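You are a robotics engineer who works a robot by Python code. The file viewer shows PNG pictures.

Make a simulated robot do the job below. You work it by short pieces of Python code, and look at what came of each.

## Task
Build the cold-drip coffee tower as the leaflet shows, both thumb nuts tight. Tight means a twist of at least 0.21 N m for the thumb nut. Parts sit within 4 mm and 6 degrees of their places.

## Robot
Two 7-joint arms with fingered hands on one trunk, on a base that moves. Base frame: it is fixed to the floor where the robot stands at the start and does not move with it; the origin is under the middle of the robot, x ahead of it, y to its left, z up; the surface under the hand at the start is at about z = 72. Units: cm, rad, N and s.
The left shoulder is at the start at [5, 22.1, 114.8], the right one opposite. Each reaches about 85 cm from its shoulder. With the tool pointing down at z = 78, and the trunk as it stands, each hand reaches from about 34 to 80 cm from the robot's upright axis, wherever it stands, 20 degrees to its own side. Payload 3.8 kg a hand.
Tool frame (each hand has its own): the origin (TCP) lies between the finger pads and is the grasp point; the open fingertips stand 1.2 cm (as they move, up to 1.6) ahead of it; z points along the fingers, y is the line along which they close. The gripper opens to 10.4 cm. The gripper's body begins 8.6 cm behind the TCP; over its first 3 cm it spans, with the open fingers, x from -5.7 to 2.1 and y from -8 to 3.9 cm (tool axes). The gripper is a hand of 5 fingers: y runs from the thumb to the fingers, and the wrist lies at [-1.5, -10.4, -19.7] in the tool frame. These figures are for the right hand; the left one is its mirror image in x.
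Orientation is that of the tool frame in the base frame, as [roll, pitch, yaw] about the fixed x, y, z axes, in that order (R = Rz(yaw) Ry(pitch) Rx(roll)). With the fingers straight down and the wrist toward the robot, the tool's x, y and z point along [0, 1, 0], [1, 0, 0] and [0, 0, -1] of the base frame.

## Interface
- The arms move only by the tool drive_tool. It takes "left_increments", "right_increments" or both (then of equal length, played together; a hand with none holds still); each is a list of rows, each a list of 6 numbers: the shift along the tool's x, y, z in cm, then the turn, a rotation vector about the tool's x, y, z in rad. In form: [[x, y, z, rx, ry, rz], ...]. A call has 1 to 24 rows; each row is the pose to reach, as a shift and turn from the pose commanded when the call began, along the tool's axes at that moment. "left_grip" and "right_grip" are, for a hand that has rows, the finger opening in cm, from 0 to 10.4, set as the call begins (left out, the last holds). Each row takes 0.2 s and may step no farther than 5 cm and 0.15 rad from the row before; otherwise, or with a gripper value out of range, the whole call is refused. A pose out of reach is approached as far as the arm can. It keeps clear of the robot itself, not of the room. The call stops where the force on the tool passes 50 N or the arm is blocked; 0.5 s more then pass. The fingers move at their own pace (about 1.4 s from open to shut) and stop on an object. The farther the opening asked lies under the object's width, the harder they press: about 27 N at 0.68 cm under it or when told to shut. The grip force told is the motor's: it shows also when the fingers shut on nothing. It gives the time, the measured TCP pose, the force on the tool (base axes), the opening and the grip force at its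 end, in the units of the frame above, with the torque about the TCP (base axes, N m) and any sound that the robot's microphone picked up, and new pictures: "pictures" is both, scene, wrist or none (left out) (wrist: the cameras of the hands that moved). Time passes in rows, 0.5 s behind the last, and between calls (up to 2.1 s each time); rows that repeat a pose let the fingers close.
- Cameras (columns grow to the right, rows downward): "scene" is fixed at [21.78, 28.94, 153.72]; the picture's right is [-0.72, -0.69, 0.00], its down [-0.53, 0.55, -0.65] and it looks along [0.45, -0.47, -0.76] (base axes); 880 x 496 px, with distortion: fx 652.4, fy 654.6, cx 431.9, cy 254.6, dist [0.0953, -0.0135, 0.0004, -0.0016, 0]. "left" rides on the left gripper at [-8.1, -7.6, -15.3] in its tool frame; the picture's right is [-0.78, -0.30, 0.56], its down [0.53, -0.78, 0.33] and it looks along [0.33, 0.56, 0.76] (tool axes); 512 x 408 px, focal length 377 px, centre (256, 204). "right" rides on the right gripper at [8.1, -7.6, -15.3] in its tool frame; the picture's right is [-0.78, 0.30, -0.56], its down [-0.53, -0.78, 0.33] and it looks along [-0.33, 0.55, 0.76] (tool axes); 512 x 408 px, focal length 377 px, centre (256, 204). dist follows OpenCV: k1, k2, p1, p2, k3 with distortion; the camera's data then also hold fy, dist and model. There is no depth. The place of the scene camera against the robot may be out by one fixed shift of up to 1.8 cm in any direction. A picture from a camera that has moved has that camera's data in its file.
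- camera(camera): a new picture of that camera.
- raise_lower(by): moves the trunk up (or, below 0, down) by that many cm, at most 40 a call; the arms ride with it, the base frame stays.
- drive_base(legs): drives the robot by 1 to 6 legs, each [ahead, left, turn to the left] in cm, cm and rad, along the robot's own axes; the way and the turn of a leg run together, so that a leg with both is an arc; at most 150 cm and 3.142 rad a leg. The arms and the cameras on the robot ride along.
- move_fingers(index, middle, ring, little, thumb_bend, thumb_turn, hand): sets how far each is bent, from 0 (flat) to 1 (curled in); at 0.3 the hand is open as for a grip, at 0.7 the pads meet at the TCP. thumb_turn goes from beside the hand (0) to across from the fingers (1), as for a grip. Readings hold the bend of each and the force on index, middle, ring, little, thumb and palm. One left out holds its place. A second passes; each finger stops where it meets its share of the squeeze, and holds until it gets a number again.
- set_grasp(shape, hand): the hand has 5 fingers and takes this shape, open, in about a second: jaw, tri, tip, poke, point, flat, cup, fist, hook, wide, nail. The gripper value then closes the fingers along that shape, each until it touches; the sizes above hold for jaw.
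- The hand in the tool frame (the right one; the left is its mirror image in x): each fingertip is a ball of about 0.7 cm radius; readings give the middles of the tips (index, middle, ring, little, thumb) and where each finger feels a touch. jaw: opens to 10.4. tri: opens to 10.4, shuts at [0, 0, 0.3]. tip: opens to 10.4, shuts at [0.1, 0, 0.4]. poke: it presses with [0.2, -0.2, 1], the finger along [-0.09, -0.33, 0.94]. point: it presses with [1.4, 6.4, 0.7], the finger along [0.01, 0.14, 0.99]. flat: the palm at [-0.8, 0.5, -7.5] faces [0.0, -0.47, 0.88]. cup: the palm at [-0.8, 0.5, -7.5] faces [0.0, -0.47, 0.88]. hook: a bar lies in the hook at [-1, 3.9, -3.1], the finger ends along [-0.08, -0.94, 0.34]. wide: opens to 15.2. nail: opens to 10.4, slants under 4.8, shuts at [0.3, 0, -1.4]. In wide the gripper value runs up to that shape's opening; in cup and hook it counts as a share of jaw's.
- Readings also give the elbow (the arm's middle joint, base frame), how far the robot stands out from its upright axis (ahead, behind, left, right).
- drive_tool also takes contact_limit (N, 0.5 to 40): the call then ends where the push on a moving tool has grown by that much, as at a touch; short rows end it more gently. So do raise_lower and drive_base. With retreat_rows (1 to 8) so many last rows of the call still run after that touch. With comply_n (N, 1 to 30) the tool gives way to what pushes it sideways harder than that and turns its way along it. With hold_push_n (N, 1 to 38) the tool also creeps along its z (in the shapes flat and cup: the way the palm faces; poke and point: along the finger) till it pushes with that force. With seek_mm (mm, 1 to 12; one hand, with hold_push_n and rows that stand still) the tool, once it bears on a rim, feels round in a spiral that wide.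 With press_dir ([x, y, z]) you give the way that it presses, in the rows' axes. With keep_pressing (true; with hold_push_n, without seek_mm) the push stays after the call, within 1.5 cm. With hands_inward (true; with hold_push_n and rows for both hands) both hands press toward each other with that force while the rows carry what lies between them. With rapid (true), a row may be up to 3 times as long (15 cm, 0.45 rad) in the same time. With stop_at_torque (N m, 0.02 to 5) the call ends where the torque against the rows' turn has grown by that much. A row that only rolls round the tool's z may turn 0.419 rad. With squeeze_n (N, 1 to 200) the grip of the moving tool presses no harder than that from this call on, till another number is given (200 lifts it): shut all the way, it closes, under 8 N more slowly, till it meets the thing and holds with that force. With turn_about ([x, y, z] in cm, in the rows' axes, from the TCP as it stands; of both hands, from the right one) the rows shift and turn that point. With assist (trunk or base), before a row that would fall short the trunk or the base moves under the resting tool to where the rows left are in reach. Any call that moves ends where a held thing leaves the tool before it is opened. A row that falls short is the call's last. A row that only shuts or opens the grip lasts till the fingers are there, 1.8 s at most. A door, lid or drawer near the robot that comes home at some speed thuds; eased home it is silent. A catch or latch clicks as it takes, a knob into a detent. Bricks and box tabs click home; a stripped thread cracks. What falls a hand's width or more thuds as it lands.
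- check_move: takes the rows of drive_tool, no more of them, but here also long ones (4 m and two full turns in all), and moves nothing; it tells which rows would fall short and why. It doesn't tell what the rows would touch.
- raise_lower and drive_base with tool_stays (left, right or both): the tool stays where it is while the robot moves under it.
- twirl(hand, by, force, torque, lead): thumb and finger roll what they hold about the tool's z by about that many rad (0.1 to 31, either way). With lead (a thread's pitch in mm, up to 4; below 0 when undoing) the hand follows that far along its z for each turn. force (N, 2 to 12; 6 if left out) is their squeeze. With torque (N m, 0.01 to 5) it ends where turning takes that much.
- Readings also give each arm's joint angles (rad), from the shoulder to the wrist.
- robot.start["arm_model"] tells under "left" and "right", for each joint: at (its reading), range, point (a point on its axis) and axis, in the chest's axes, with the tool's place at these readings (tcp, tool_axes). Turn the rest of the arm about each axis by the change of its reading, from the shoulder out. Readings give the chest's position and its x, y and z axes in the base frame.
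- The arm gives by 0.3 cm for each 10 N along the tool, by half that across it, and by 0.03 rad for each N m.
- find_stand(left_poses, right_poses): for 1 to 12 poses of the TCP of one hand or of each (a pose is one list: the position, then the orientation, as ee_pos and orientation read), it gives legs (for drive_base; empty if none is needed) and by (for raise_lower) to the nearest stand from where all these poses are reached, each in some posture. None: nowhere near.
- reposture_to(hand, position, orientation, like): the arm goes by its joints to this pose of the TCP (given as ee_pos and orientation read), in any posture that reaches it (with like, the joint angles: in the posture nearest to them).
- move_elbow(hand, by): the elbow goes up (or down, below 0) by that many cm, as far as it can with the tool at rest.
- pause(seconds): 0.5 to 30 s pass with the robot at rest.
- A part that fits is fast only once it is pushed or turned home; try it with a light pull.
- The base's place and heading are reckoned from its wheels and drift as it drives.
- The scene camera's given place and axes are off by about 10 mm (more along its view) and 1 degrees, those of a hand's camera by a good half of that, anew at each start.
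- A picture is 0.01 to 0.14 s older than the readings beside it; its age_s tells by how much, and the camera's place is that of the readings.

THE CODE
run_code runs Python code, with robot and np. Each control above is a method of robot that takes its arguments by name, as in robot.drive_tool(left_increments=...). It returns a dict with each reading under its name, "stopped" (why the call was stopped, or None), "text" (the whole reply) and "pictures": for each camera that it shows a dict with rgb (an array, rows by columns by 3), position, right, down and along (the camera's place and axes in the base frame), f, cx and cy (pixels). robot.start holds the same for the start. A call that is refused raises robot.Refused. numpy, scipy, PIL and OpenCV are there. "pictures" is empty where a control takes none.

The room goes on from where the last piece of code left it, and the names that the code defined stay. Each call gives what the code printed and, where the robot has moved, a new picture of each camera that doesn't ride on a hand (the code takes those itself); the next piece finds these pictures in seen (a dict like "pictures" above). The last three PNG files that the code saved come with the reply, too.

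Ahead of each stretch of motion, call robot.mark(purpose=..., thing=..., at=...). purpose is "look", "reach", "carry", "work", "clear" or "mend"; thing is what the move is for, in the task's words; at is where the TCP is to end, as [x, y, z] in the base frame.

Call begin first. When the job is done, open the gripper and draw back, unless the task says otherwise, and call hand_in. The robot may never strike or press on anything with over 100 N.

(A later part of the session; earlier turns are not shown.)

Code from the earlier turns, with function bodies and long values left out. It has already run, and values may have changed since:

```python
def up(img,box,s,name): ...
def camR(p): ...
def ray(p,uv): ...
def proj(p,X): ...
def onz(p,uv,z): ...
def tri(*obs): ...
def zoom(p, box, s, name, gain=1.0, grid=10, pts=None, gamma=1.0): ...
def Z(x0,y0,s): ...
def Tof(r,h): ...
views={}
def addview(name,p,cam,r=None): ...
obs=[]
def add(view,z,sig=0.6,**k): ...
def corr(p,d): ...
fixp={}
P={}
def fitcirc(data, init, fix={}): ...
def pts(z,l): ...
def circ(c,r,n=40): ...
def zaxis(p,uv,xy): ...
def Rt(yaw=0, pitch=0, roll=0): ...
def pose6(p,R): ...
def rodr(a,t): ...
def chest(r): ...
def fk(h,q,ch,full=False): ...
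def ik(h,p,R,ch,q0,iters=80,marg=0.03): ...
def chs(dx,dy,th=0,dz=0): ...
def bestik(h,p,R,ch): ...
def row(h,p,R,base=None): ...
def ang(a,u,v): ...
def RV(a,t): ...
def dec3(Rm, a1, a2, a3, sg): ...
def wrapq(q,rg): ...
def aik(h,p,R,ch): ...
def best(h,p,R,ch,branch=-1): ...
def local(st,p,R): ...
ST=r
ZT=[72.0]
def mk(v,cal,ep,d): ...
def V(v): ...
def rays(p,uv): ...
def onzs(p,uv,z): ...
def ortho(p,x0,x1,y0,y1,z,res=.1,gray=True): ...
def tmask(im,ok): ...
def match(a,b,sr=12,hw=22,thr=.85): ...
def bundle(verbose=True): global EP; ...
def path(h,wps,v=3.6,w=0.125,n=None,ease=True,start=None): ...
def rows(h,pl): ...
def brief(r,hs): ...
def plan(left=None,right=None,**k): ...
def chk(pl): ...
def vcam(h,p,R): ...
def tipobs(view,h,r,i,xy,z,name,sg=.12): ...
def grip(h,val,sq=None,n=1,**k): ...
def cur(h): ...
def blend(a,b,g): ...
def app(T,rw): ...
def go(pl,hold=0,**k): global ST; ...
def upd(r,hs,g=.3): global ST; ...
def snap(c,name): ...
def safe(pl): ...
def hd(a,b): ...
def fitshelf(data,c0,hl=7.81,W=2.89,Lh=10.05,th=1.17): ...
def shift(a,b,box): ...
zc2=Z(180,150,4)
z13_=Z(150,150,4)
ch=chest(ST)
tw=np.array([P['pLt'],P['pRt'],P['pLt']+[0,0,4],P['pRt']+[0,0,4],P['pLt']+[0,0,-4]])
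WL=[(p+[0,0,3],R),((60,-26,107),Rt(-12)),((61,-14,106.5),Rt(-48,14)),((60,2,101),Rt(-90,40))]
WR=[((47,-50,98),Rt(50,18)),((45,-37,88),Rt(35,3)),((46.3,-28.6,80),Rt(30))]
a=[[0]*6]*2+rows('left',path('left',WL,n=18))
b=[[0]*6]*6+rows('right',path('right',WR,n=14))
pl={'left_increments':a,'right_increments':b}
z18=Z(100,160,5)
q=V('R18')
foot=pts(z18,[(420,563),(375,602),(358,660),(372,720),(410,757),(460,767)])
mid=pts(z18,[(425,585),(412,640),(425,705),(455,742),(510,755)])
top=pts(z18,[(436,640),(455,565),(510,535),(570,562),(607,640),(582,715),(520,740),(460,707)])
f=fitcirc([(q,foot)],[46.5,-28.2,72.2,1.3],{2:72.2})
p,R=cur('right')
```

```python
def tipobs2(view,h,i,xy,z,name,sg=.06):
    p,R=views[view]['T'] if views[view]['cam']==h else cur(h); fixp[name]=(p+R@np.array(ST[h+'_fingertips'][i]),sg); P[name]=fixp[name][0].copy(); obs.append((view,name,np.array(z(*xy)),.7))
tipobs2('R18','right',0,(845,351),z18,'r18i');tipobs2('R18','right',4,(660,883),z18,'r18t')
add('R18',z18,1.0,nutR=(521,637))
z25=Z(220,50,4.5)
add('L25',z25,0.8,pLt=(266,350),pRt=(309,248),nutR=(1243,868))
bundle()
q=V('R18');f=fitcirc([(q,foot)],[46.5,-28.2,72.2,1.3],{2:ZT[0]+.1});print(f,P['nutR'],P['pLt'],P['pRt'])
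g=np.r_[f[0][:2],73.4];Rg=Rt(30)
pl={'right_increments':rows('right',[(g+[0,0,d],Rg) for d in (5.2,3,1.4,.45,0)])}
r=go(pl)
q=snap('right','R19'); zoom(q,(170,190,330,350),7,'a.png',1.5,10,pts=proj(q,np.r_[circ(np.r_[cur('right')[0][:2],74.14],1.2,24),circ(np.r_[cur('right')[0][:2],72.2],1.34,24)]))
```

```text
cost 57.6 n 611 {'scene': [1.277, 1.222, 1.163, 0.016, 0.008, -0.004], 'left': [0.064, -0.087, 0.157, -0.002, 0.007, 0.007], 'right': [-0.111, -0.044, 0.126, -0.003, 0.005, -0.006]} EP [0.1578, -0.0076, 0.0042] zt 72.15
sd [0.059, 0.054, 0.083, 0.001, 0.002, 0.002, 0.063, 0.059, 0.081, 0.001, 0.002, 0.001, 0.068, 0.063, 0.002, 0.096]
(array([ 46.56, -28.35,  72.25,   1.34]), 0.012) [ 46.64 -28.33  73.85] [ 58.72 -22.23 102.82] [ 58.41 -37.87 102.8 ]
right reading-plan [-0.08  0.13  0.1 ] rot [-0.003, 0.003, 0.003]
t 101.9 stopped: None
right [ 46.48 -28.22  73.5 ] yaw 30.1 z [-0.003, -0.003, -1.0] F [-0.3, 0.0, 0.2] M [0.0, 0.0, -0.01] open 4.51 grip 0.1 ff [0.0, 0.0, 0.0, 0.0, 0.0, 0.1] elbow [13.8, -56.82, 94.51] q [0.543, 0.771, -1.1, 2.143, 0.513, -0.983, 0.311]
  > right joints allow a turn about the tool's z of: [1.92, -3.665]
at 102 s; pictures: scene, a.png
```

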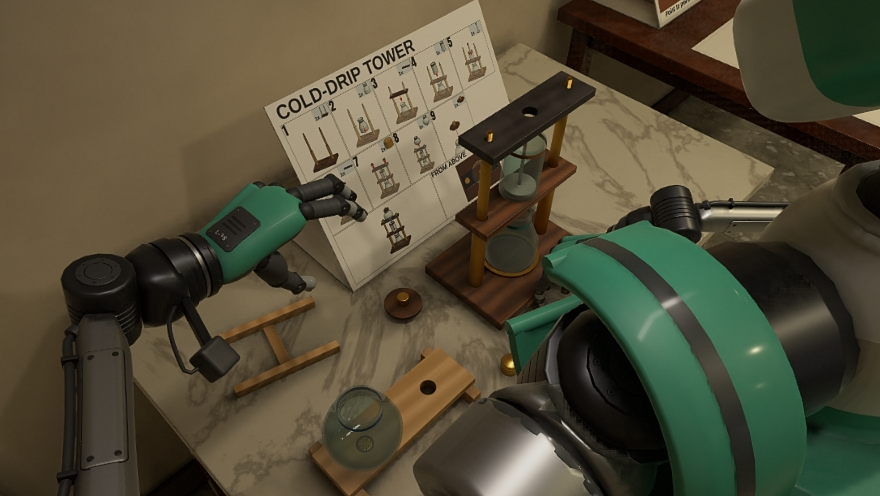

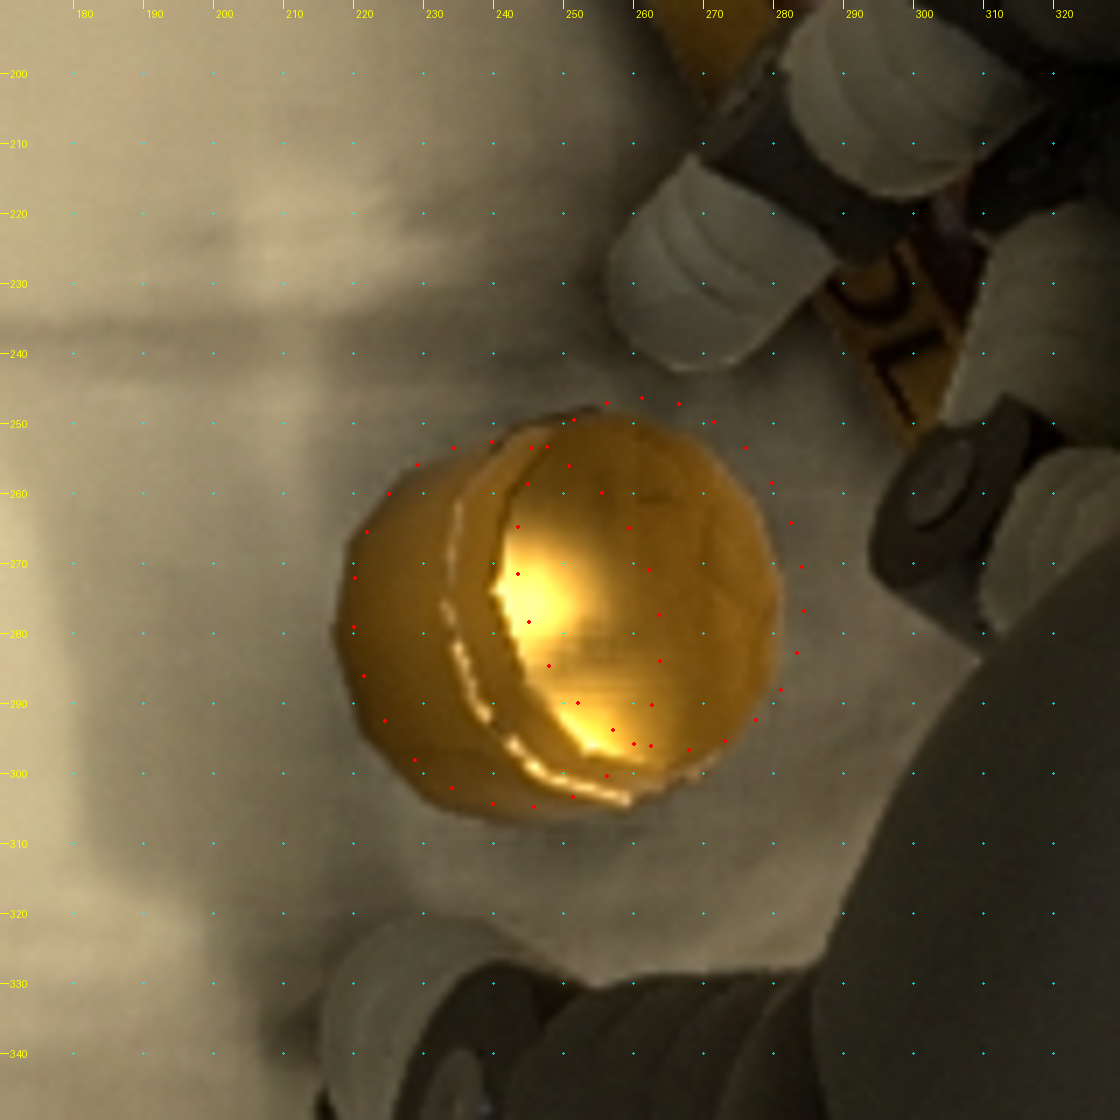

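```python
r=grip('right',0,10)
q=snap('right','R20'); zoom(q,(170,190,330,350),7,'a.png',1.5,10,pts=proj(q,np.r_[circ(np.r_[cur('right')[0][:2],74.14],1.2,24),circ(np.r_[cur('right')[0][:2],72.2],1.34,24)]))
gn=cur('right');p,R=gn
W=[(p+[-.3,0,5],R),((45.5,-31,92),Rt(30)),((48,-35,103),Rt(30)),((54,-37.3,108),Rt(30)),((58.4,-37.87,106.3),Rt(30))]
pl=plan(right=W,v=4.0);safe(pl)
```

```text
right reading-plan [-0.08  0.13  0.06] rot [-0.002, 0.002, 0.002]
t 103.6 stopped: None
right [ 46.45 -28.18  73.49] yaw 30.1 z [-0.003, -0.003, -1.0] F [-0.8, 0.1, 0.1] M [-0.02, -0.03, 0.01] open 2.22 grip 10.1 ff [9.2, 0.0, 0.1, 0.1, 9.1, 0.0] elbow [13.53, -56.62, 94.42] q [0.543, 0.771, -1.1, 2.147, 0.513, -0.983, 0.312]
  > left_mean force: [-0.07, -0.14, -0.14]
  > right_mean force: [-0.27, -0.03, 0.13]
  > right_touch: [[-0.07, 1.35, 0.44], -, -, -, [-0.18, -1.45, 0.36]]
  > right joints allow a turn about the tool's z of: [1.92, -3.665]
[[0.03, 1.8, 0.42], [-0.91, -0.3, -5.24], [-2.54, -0.69, -6.01], [-3.61, -0.76, -6.6], [-0.02, -1.93, 0.31]]
13 rows every row is in reach
at 104 s; pictures: scene, a.png
```

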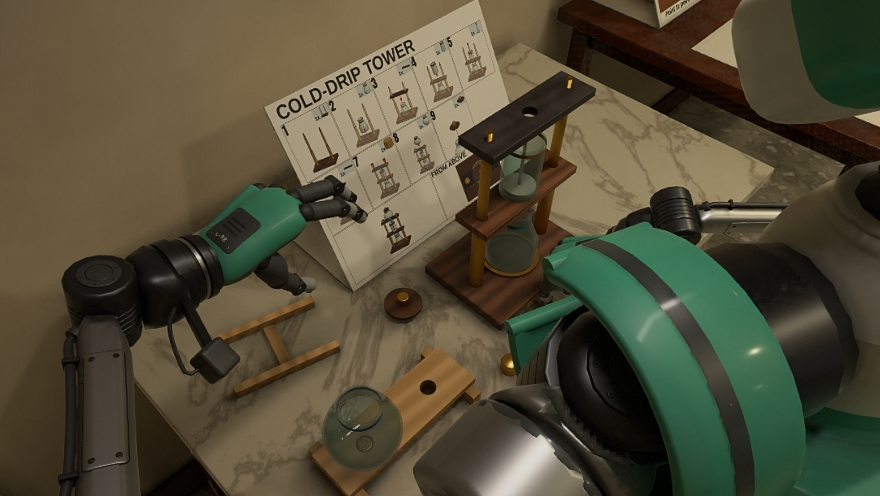

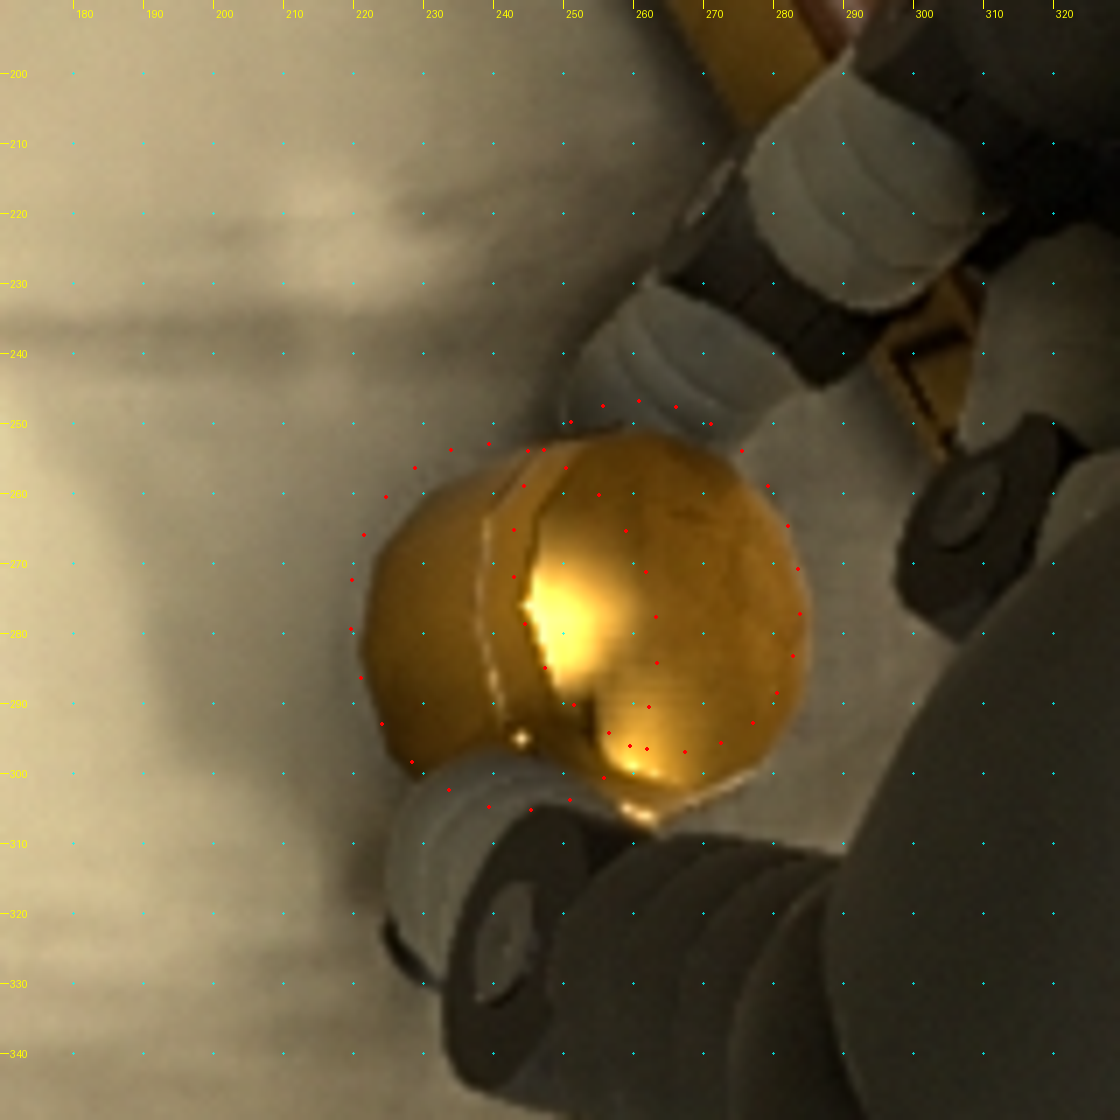

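```python
robot.mark(purpose='carry',thing='thumb nut',at=[58.4,-37.87,103.8])
W=[(p+[-.3,0,5],R),((45.5,-31,92),Rt(30)),((48,-35,103),Rt(30)),((54,-37.2,107.5),Rt(30)),((58.4,-37.7,106.0),Rt(30))]
pl=plan(right=W,v=4.0)
go(pl);print(ST['right_fingertips'])
q=snap('right','R21'); zoom(q,(170,210,310,340),8,'a.png',1.5,10,pts=proj(q,np.r_[circ(P['pRt'],.3,12),circ(np.r_[P['pRt'][:2],101.6],.39,12)]))
q=snap('left','L26'); zoom(q,(250,60,330,140),12,'b.png',1.2,10)
s=snap('scene','S7'); zoom(s,(540,30,610,100),14,'c.png',1.8,10)
```

```text
right reading-plan [-0.12  0.06 -0.02] rot [-0.003, 0.003, 0.003]
t 106.7 stopped: None
right [ 58.28 -37.64 105.98] yaw 30.1 z [-0.003, -0.003, -1.0] F [-0.6, -0.1, -0.5] M [0.02, -0.02, -0.01] open 2.19 grip 10.1 ff [8.7, 0.0, 0.1, 0.0, 8.5, 0.0] elbow [27.46, -58.47, 106.62] q [1.276, 0.606, -0.721, 1.878, 1.269, -1.583, 0.117]
  > right_touch: [[-0.12, 1.43, 0.42], -, -, -, [-0.09, -1.41, 0.37]]
  > right joints allow a turn about the tool's z of: [3.316, -2.618]
[[0.03, 1.8, 0.42], [-0.75, -0.19, -5.91], [-2.56, -0.41, -6.54], [-3.68, -0.43, -6.99], [-0.02, -1.93, 0.31]]
at 107 s; pictures: scene, a.png, b.png, c.png
```

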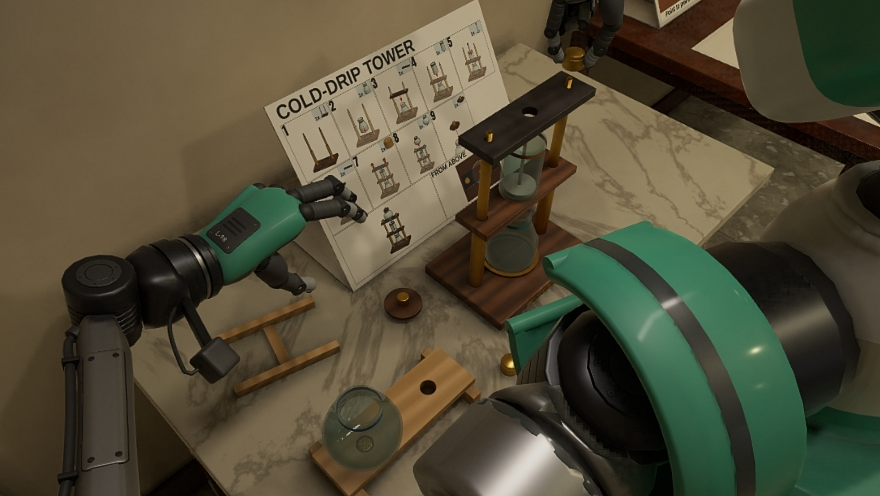

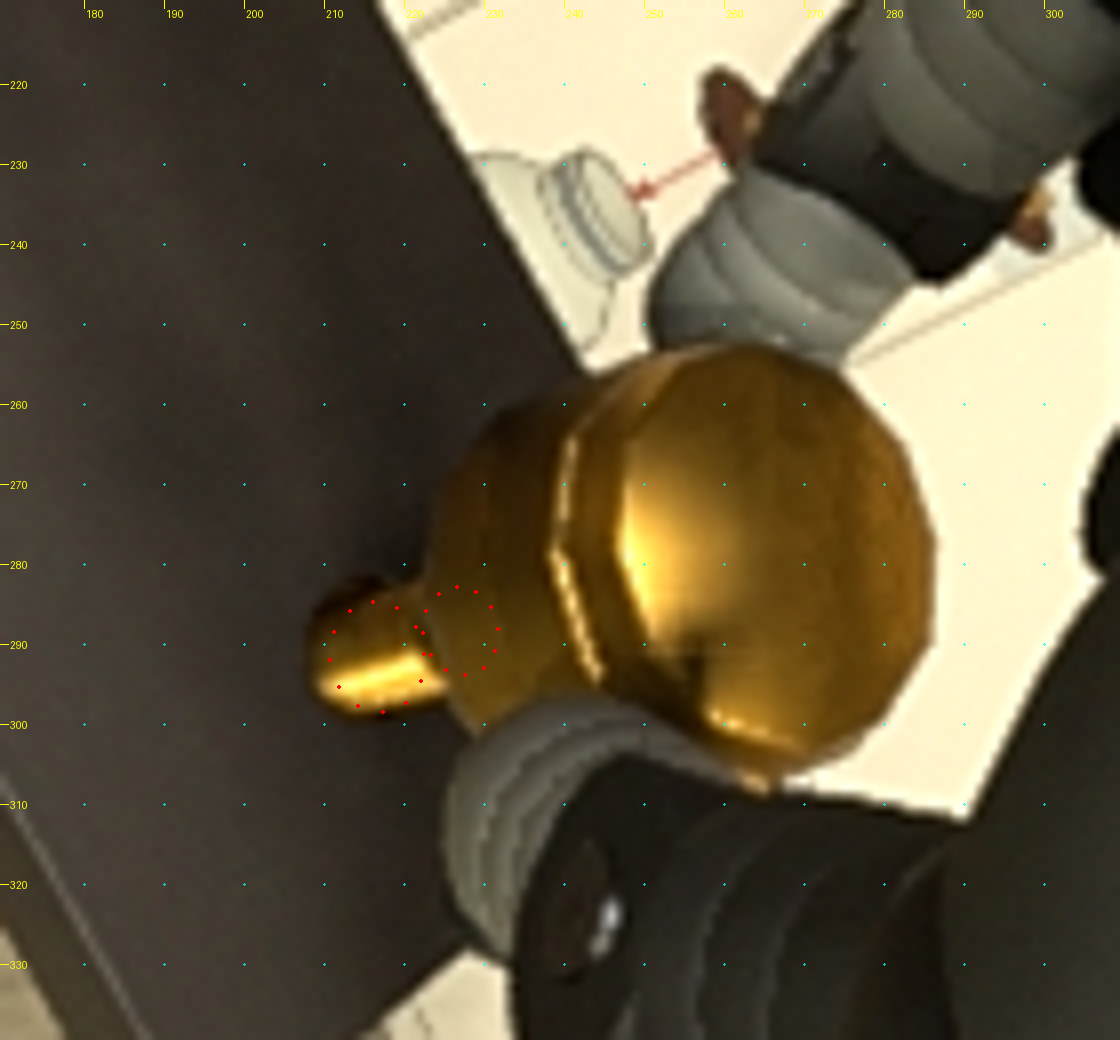

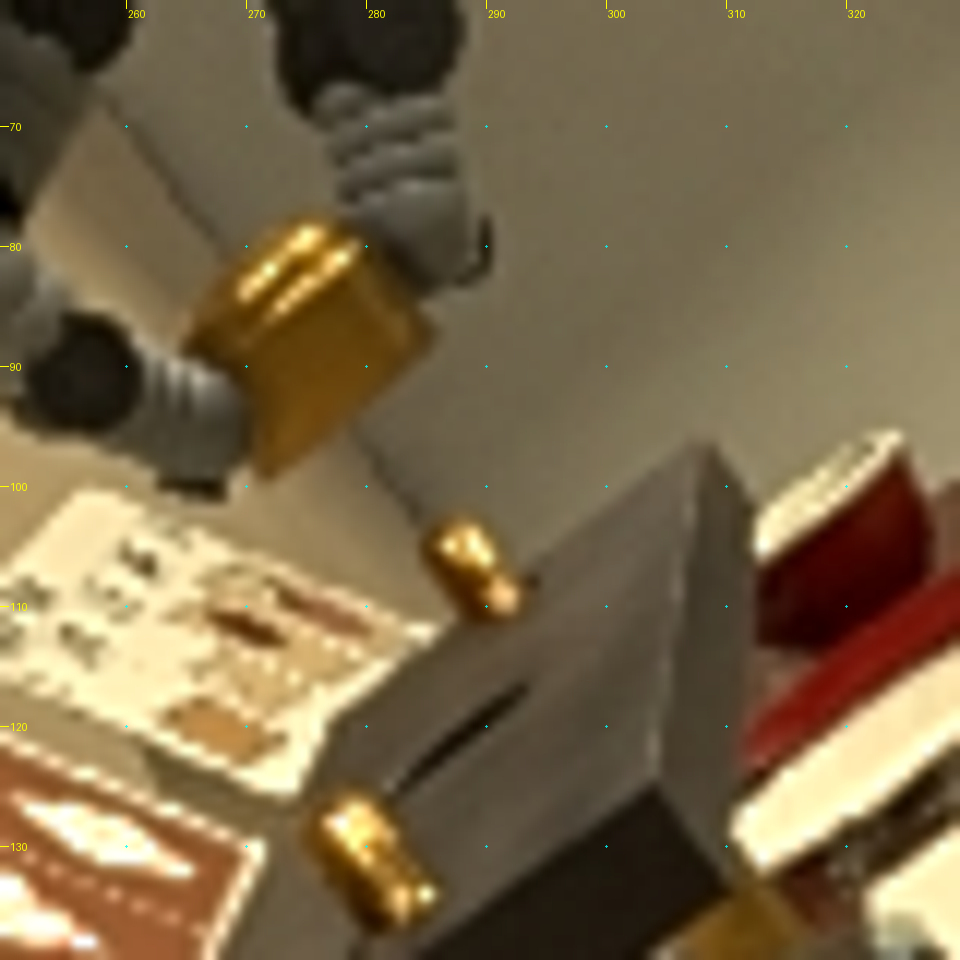

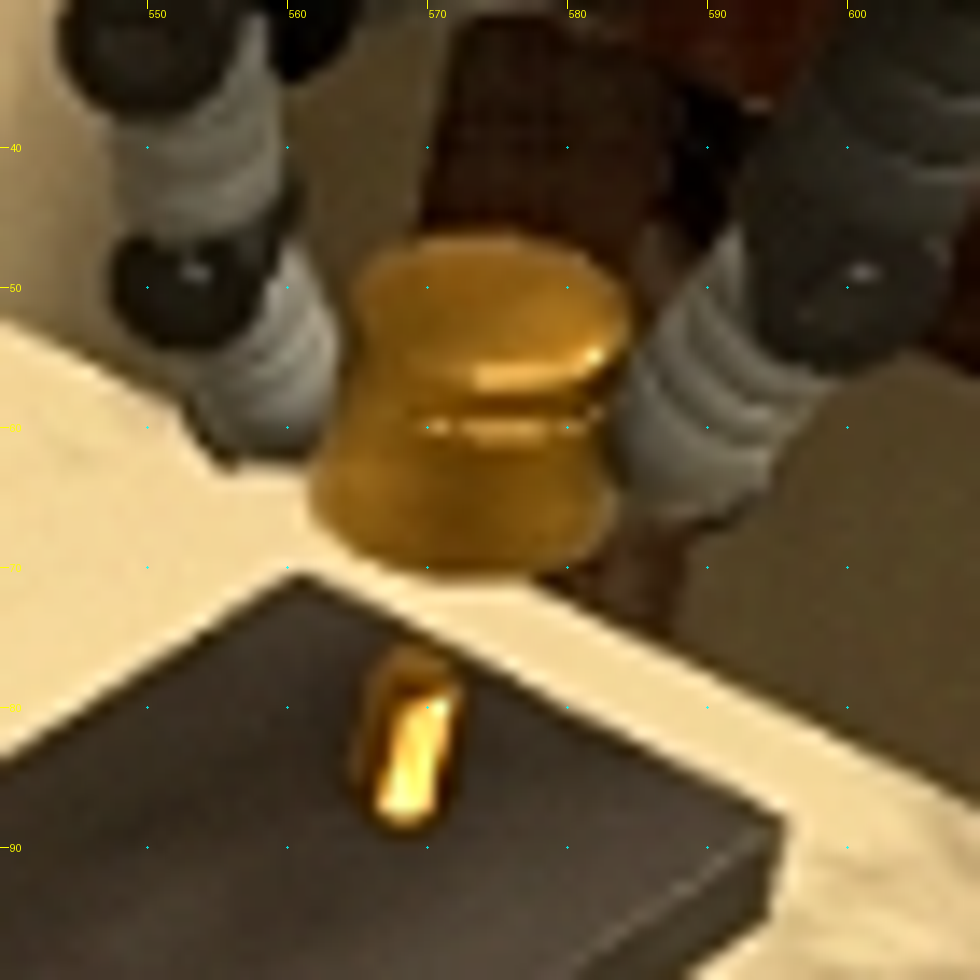

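```python
def perp(p,uvA,uvB,X):
    # horizontal offset of A from B across the view, at the range of X
    o,a=ray(p,uvA);_,b=ray(p,uvB);d=np.linalg.norm(np.array(X)[:2]-o[:2])
    a2=a[:2]/np.linalg.norm(a[:2]);b2=b[:2]/np.linalg.norm(b[:2]);n=np.array([b2[1],-b2[0]])
    return n,(a2-b2)@n*d,o[2]+a[2]/np.linalg.norm(a[:2])*d,o[2]+b[2]/np.linalg.norm(b[:2])*d
def solve(ms):
    A=np.array([m[0] for m in ms]);b=np.array([m[1] for m in ms]);x=np.linalg.lstsq(A,b,rcond=None)[0]
    for m in ms: print('  n',m[0],'off %.2f zA %.2f zB %.2f'%m[1:])
    print('offset',x,'res',A@x-b);return x
z21=Z(170,210,8);z26=Z(250,60,12);zs7=Z(540,30,14);X=P['pRt']
q=V('R21')
ft=fitcirc([(q,pts(z21,[(500,410),(450,470),(425,560),(440,660),(480,733)]))],[58.4,-37.8,104.8,1.34],{2:cur('right')[0][2]-1.22,3:1.32});print('foot',ft)
tp=fitcirc([(q,pts(z21,[(618,540),(632,450),(680,370),(750,343),(840,372),(910,460),(936,550),(925,660),(860,735),(790,752),(715,720),(650,650)]))],[58.4,-37.8,106.6,1.2],{2:cur('right')[0][2]+.7});print('top',tp)
print('stud',onz(q,z21(368,652),101.6))
mR=perp(q,proj(q,ft[0][:3])[0],z21(385,648),X)
mL=perp(V('L26'),z26(352,410),z26(470,560),X)
mS=perp(V('S7'),zs7(463,497),zs7(413,720),X)
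off=solve([mR,mL,mS])
print('tilt L',perp(V('L26'),z26(268,285),z26(352,410),X),'S',perp(V('S7'),zs7(490,310),zs7(463,497),X))
```

```text
foot (array([ 58.31, -37.86, 104.77,   1.32]), 0.004)
top (array([ 58.31, -37.91, 106.69,   1.18]), 0.017)
stud [ 58.36 -37.8  101.6 ]
  n [-0.31 -0.95] off 0.06 zA 104.63 zB 101.73
  n [-0.99 -0.12] off -0.06 zA 104.61 zB 102.37
  n [-0.87 -0.5 ] off 0.05 zA 104.63 zB 102.29
offset [ 0.05 -0.09] res [ 0.02  0.03 -0.04]
tilt L (array([-0.99, -0.12]), np.float64(0.07953218077589526), np.float64(106.34124749376798), np.float64(104.60901089665178)) S (array([-0.87, -0.5 ]), np.float64(-0.09246730120888882), np.float64(106.49974219002618), np.float64(104.63319598675855))
at 107 s; pictures: none, as the robot has not moved
```

```python
p,R=cur('right'); zh=p[2]
t=p+[-0.02,0.08,0]
pl={'right_increments':rows('right',[(t-[0,0,d],R) for d in (0.6,1.2,1.6,1.9,2.2,2.5,2.8,3.1)])}
go(pl,contact_limit=3); print('down by',zh-ST['right_ee_pos'][2])
q=snap('right','R22'); zoom(q,(170,210,310,340),8,'a.png',1.5,10)
q=snap('left','L27'); zoom(q,(250,60,330,140),12,'b.png',1.2,10)
s=snap('scene','S8'); zoom(s,(540,30,610,100),14,'c.png',1.8,10)
```

```text
right reading-plan [0.03 0.04 0.63] rot [-0.0, -0.002, 0.0]
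t 108.8 stopped: stopped in row 8 (right hand): the force on the tool changed by as much as was asked; the commanded pose now lies on the row's line, as far along as the tool got
right [ 58.34 -37.55 103.52] yaw 30.1 z [0.0, -0.002, -1.0] F [-0.3, 1.1, -0.9] M [0.02, -0.02, 0.02] open 2.2 grip 9.9 ff [9.2, 0.1, 0.1, 0.0, 9.1, 0.1] elbow [26.48, -58.64, 105.32] q [1.22, 0.623, -0.735, 1.902, 1.236, -1.538, 0.108]
  > right_touch: [[-0.05, 1.32, 0.38], -, -, -, [-0.12, -1.38, 0.31]]
  > right joints allow a turn about the tool's z of: [3.142, -2.793]
  > stopped in row 8 (right hand): the force on the tool changed by as much as was asked; the commanded pose now lies on the row's line, as far along as the tool got
down by 2.468999999999994
at 109 s; pictures: scene, a.png, b.png, c.png
```

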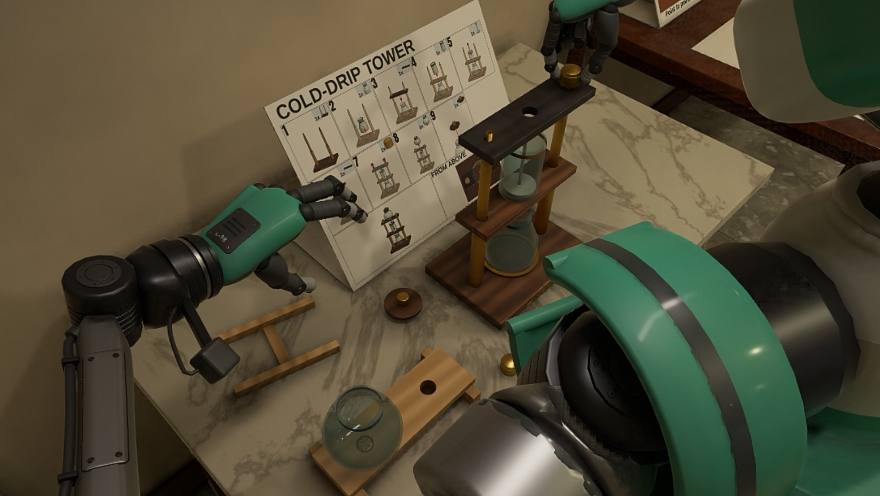

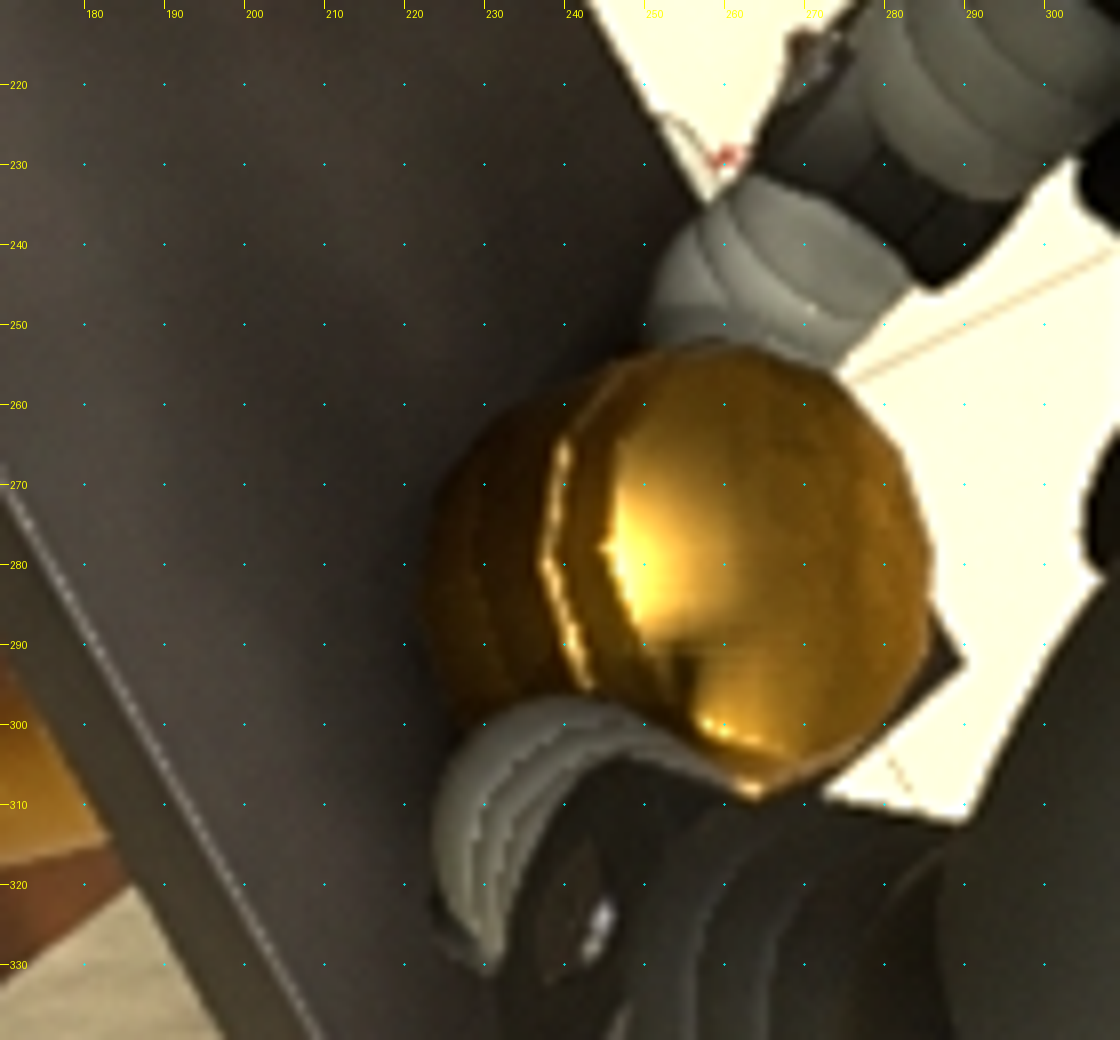

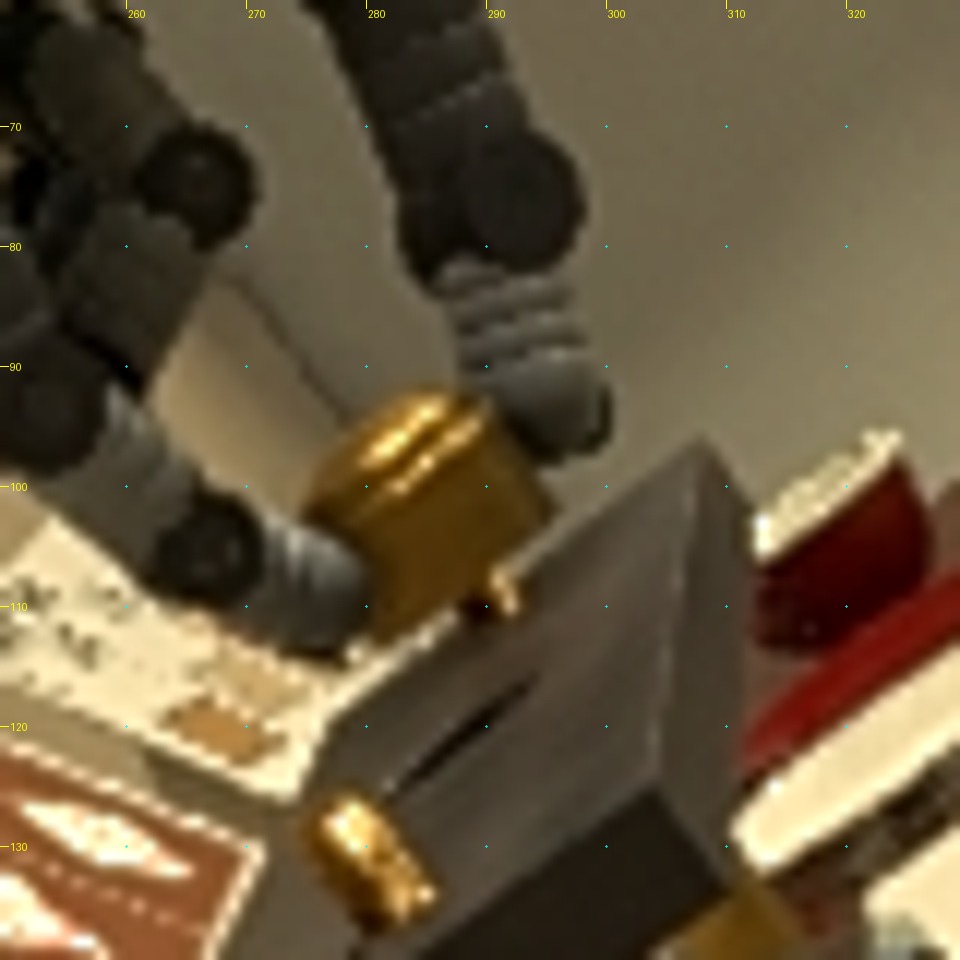

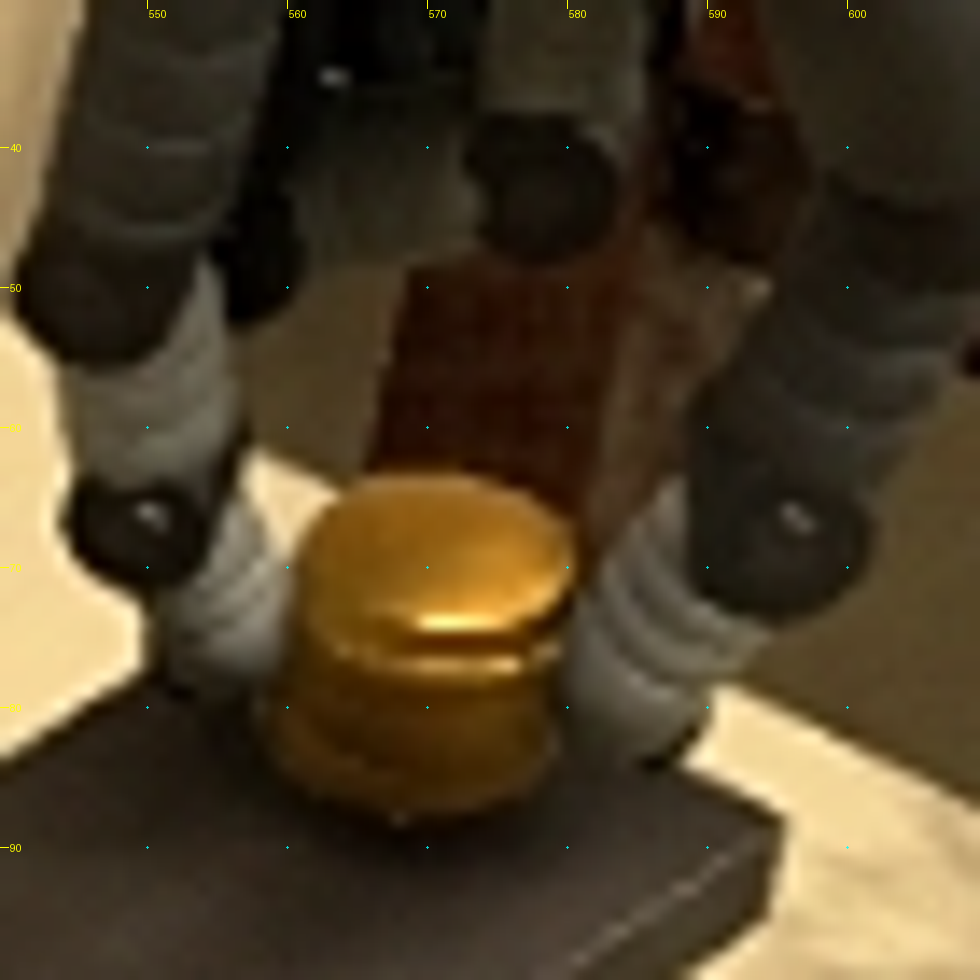

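```python
robot.mark(purpose='work',thing='thumb nut',at=[58.34,-37.6,102.95])
r=robot.twirl(hand='right',by=6.3,force=6,torque=0.28,lead=1.5); upd(r,['right'],1.0); print(r['right_fingertips'])
q=snap('right','R23'); zoom(q,(170,210,310,340),8,'a.png',1.5,10)
q=snap('left','L28'); zoom(q,(250,60,330,140),12,'b.png',1.2,10)
s=snap('scene','S9'); zoom(s,(540,30,610,100),14,'c.png',1.8,10)
```

```text
t 129.3 stopped: None
right [ 58.4  -37.58 103.44] yaw 30.1 z [0.0, -0.002, -1.0] F [-0.6, -0.2, -0.2] M [0.01, 0.02, 0.02] open 2.97 grip 0.1 ff [0.1, 0.1, 0.0, 0.0, 0.2, 0.0] elbow [26.21, -58.58, 105.58] q [1.218, 0.623, -0.737, 1.901, 1.234, -1.534, 0.106]
  > fingers rolled: 6.283
  > strokes: 10
[[0.69, 2.11, 0.42], [-0.79, -0.32, -5.05], [-2.48, -0.54, -5.87], [-3.64, -0.74, -6.44], [-0.6, -2.2, 0.3]]
at 129 s; pictures: scene, a.png, b.png, c.png
```

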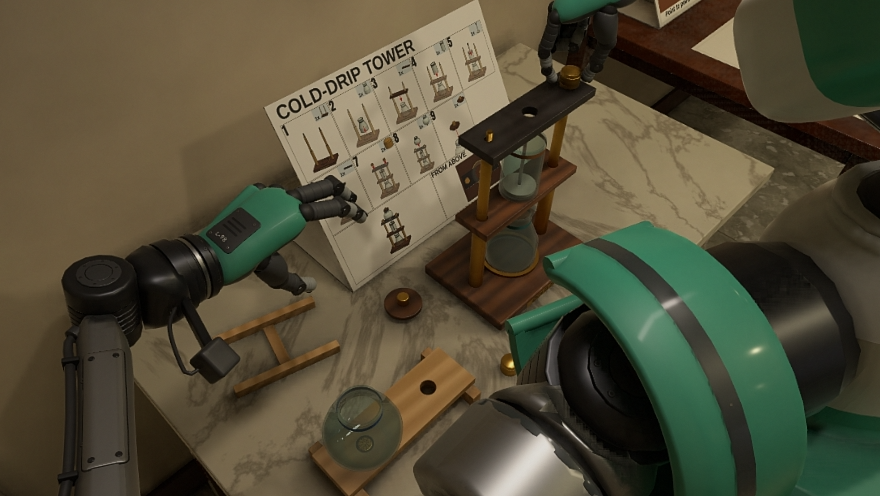

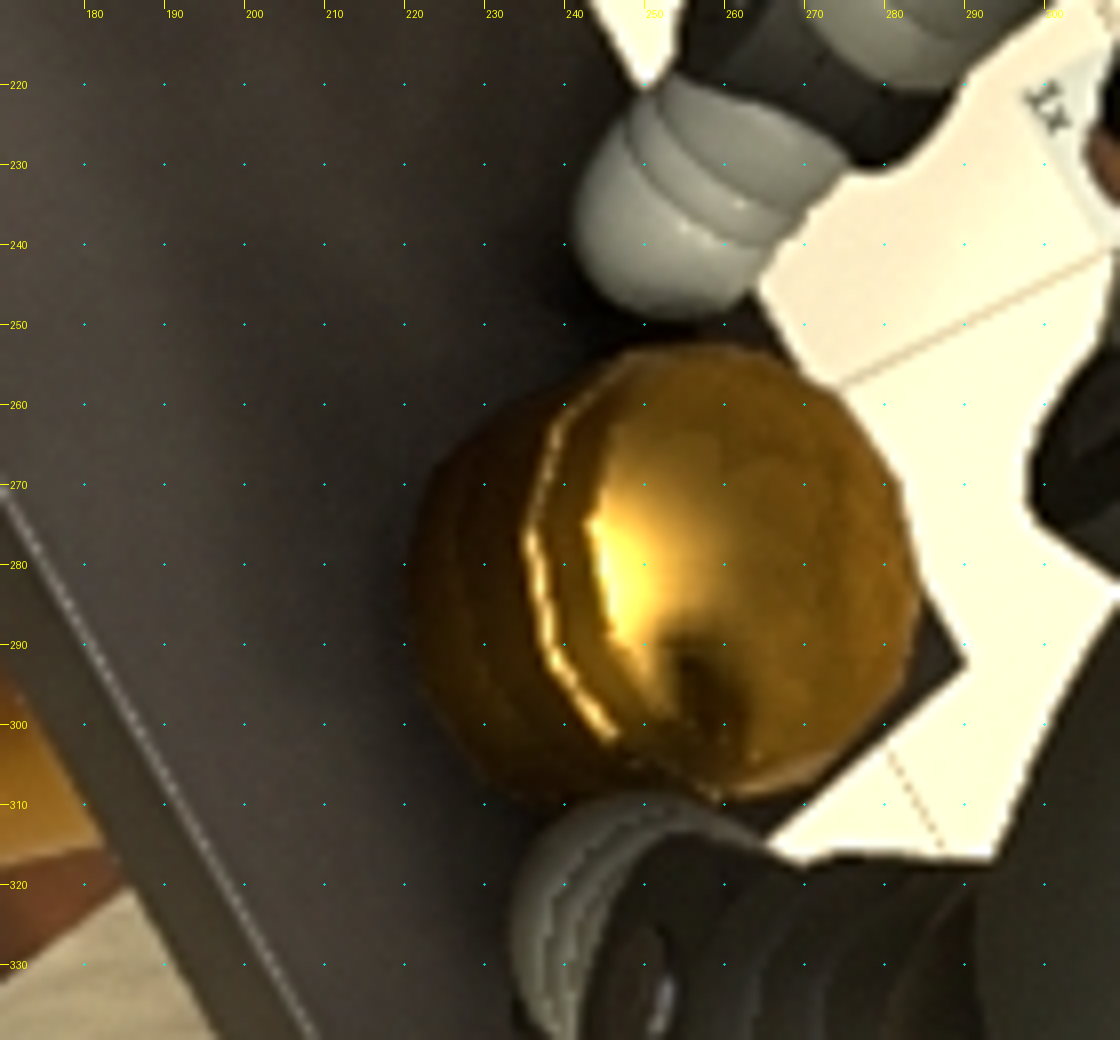

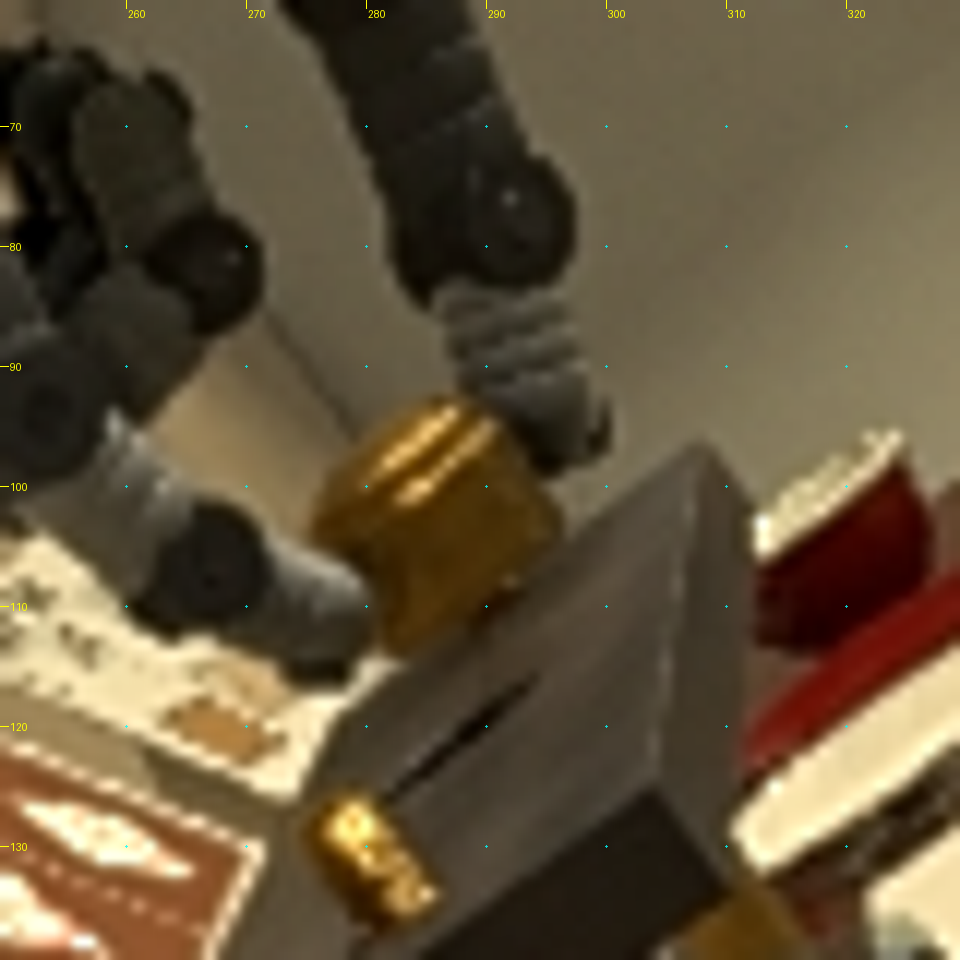

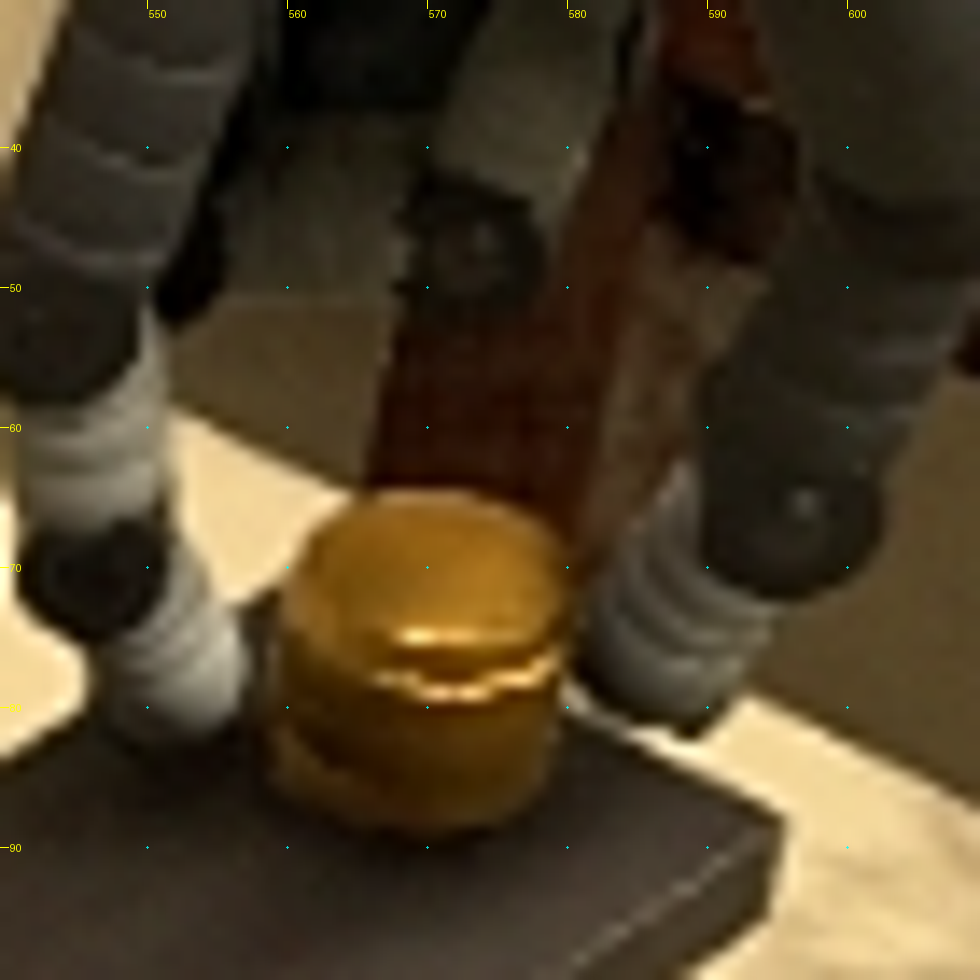

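```python
r=robot.twirl(hand='right',by=19,force=6,torque=0.28,lead=1.6); upd(r,['right'],1.0); print(r['right_fingertips'])
q=snap('right','R24'); zoom(q,(170,210,310,340),8,'a.png',1.5,10)
q=snap('left','L29'); zoom(q,(250,60,330,140),12,'b.png',1.2,10)
s=snap('scene','S10'); zoom(s,(540,30,610,100),14,'c.png',1.8,10)
print(shift('S7','S10',(455,125,510,170)),shift('S7','S10',(425,255,500,330)))
```

```text
t 212.0 stopped: None
right [ 59.1  -37.03 102.7 ] yaw -49.0 z [0.023, 0.019, -1.0] F [0.6, 1.3, 5.3] M [-0.02, -0.07, 0.05] open 3.27 grip 5.5 ff [3.4, 0.1, 0.0, 0.0, 1.4, 0.0] elbow [31.83, -56.62, 113.96] q [1.656, 0.499, -1.293, 1.908, 0.941, -1.939, 1.686]
  > left_mean force: [-0.2, -0.14, -0.18]
  > right_mean force: [2.71, 1.07, 5.16]
  > right_touch: [[0.52, 1.84, 1.11], -, -, -, [0.56, -2.34, 1.08]]
  > fingers rolled: 17.959
  > strokes: 25
[[0.16, 1.81, 0.28], [-0.71, -0.32, -5.93], [-2.5, -0.53, -6.66], [-3.63, -0.52, -6.98], [0.24, -2.08, 0.18]]
(array([-0.07, -0.08], dtype=float32), 0.995) (array([0.06, 0.13], dtype=float32), 0.989)
at 212 s; pictures: scene, a.png, b.png, c.png
```

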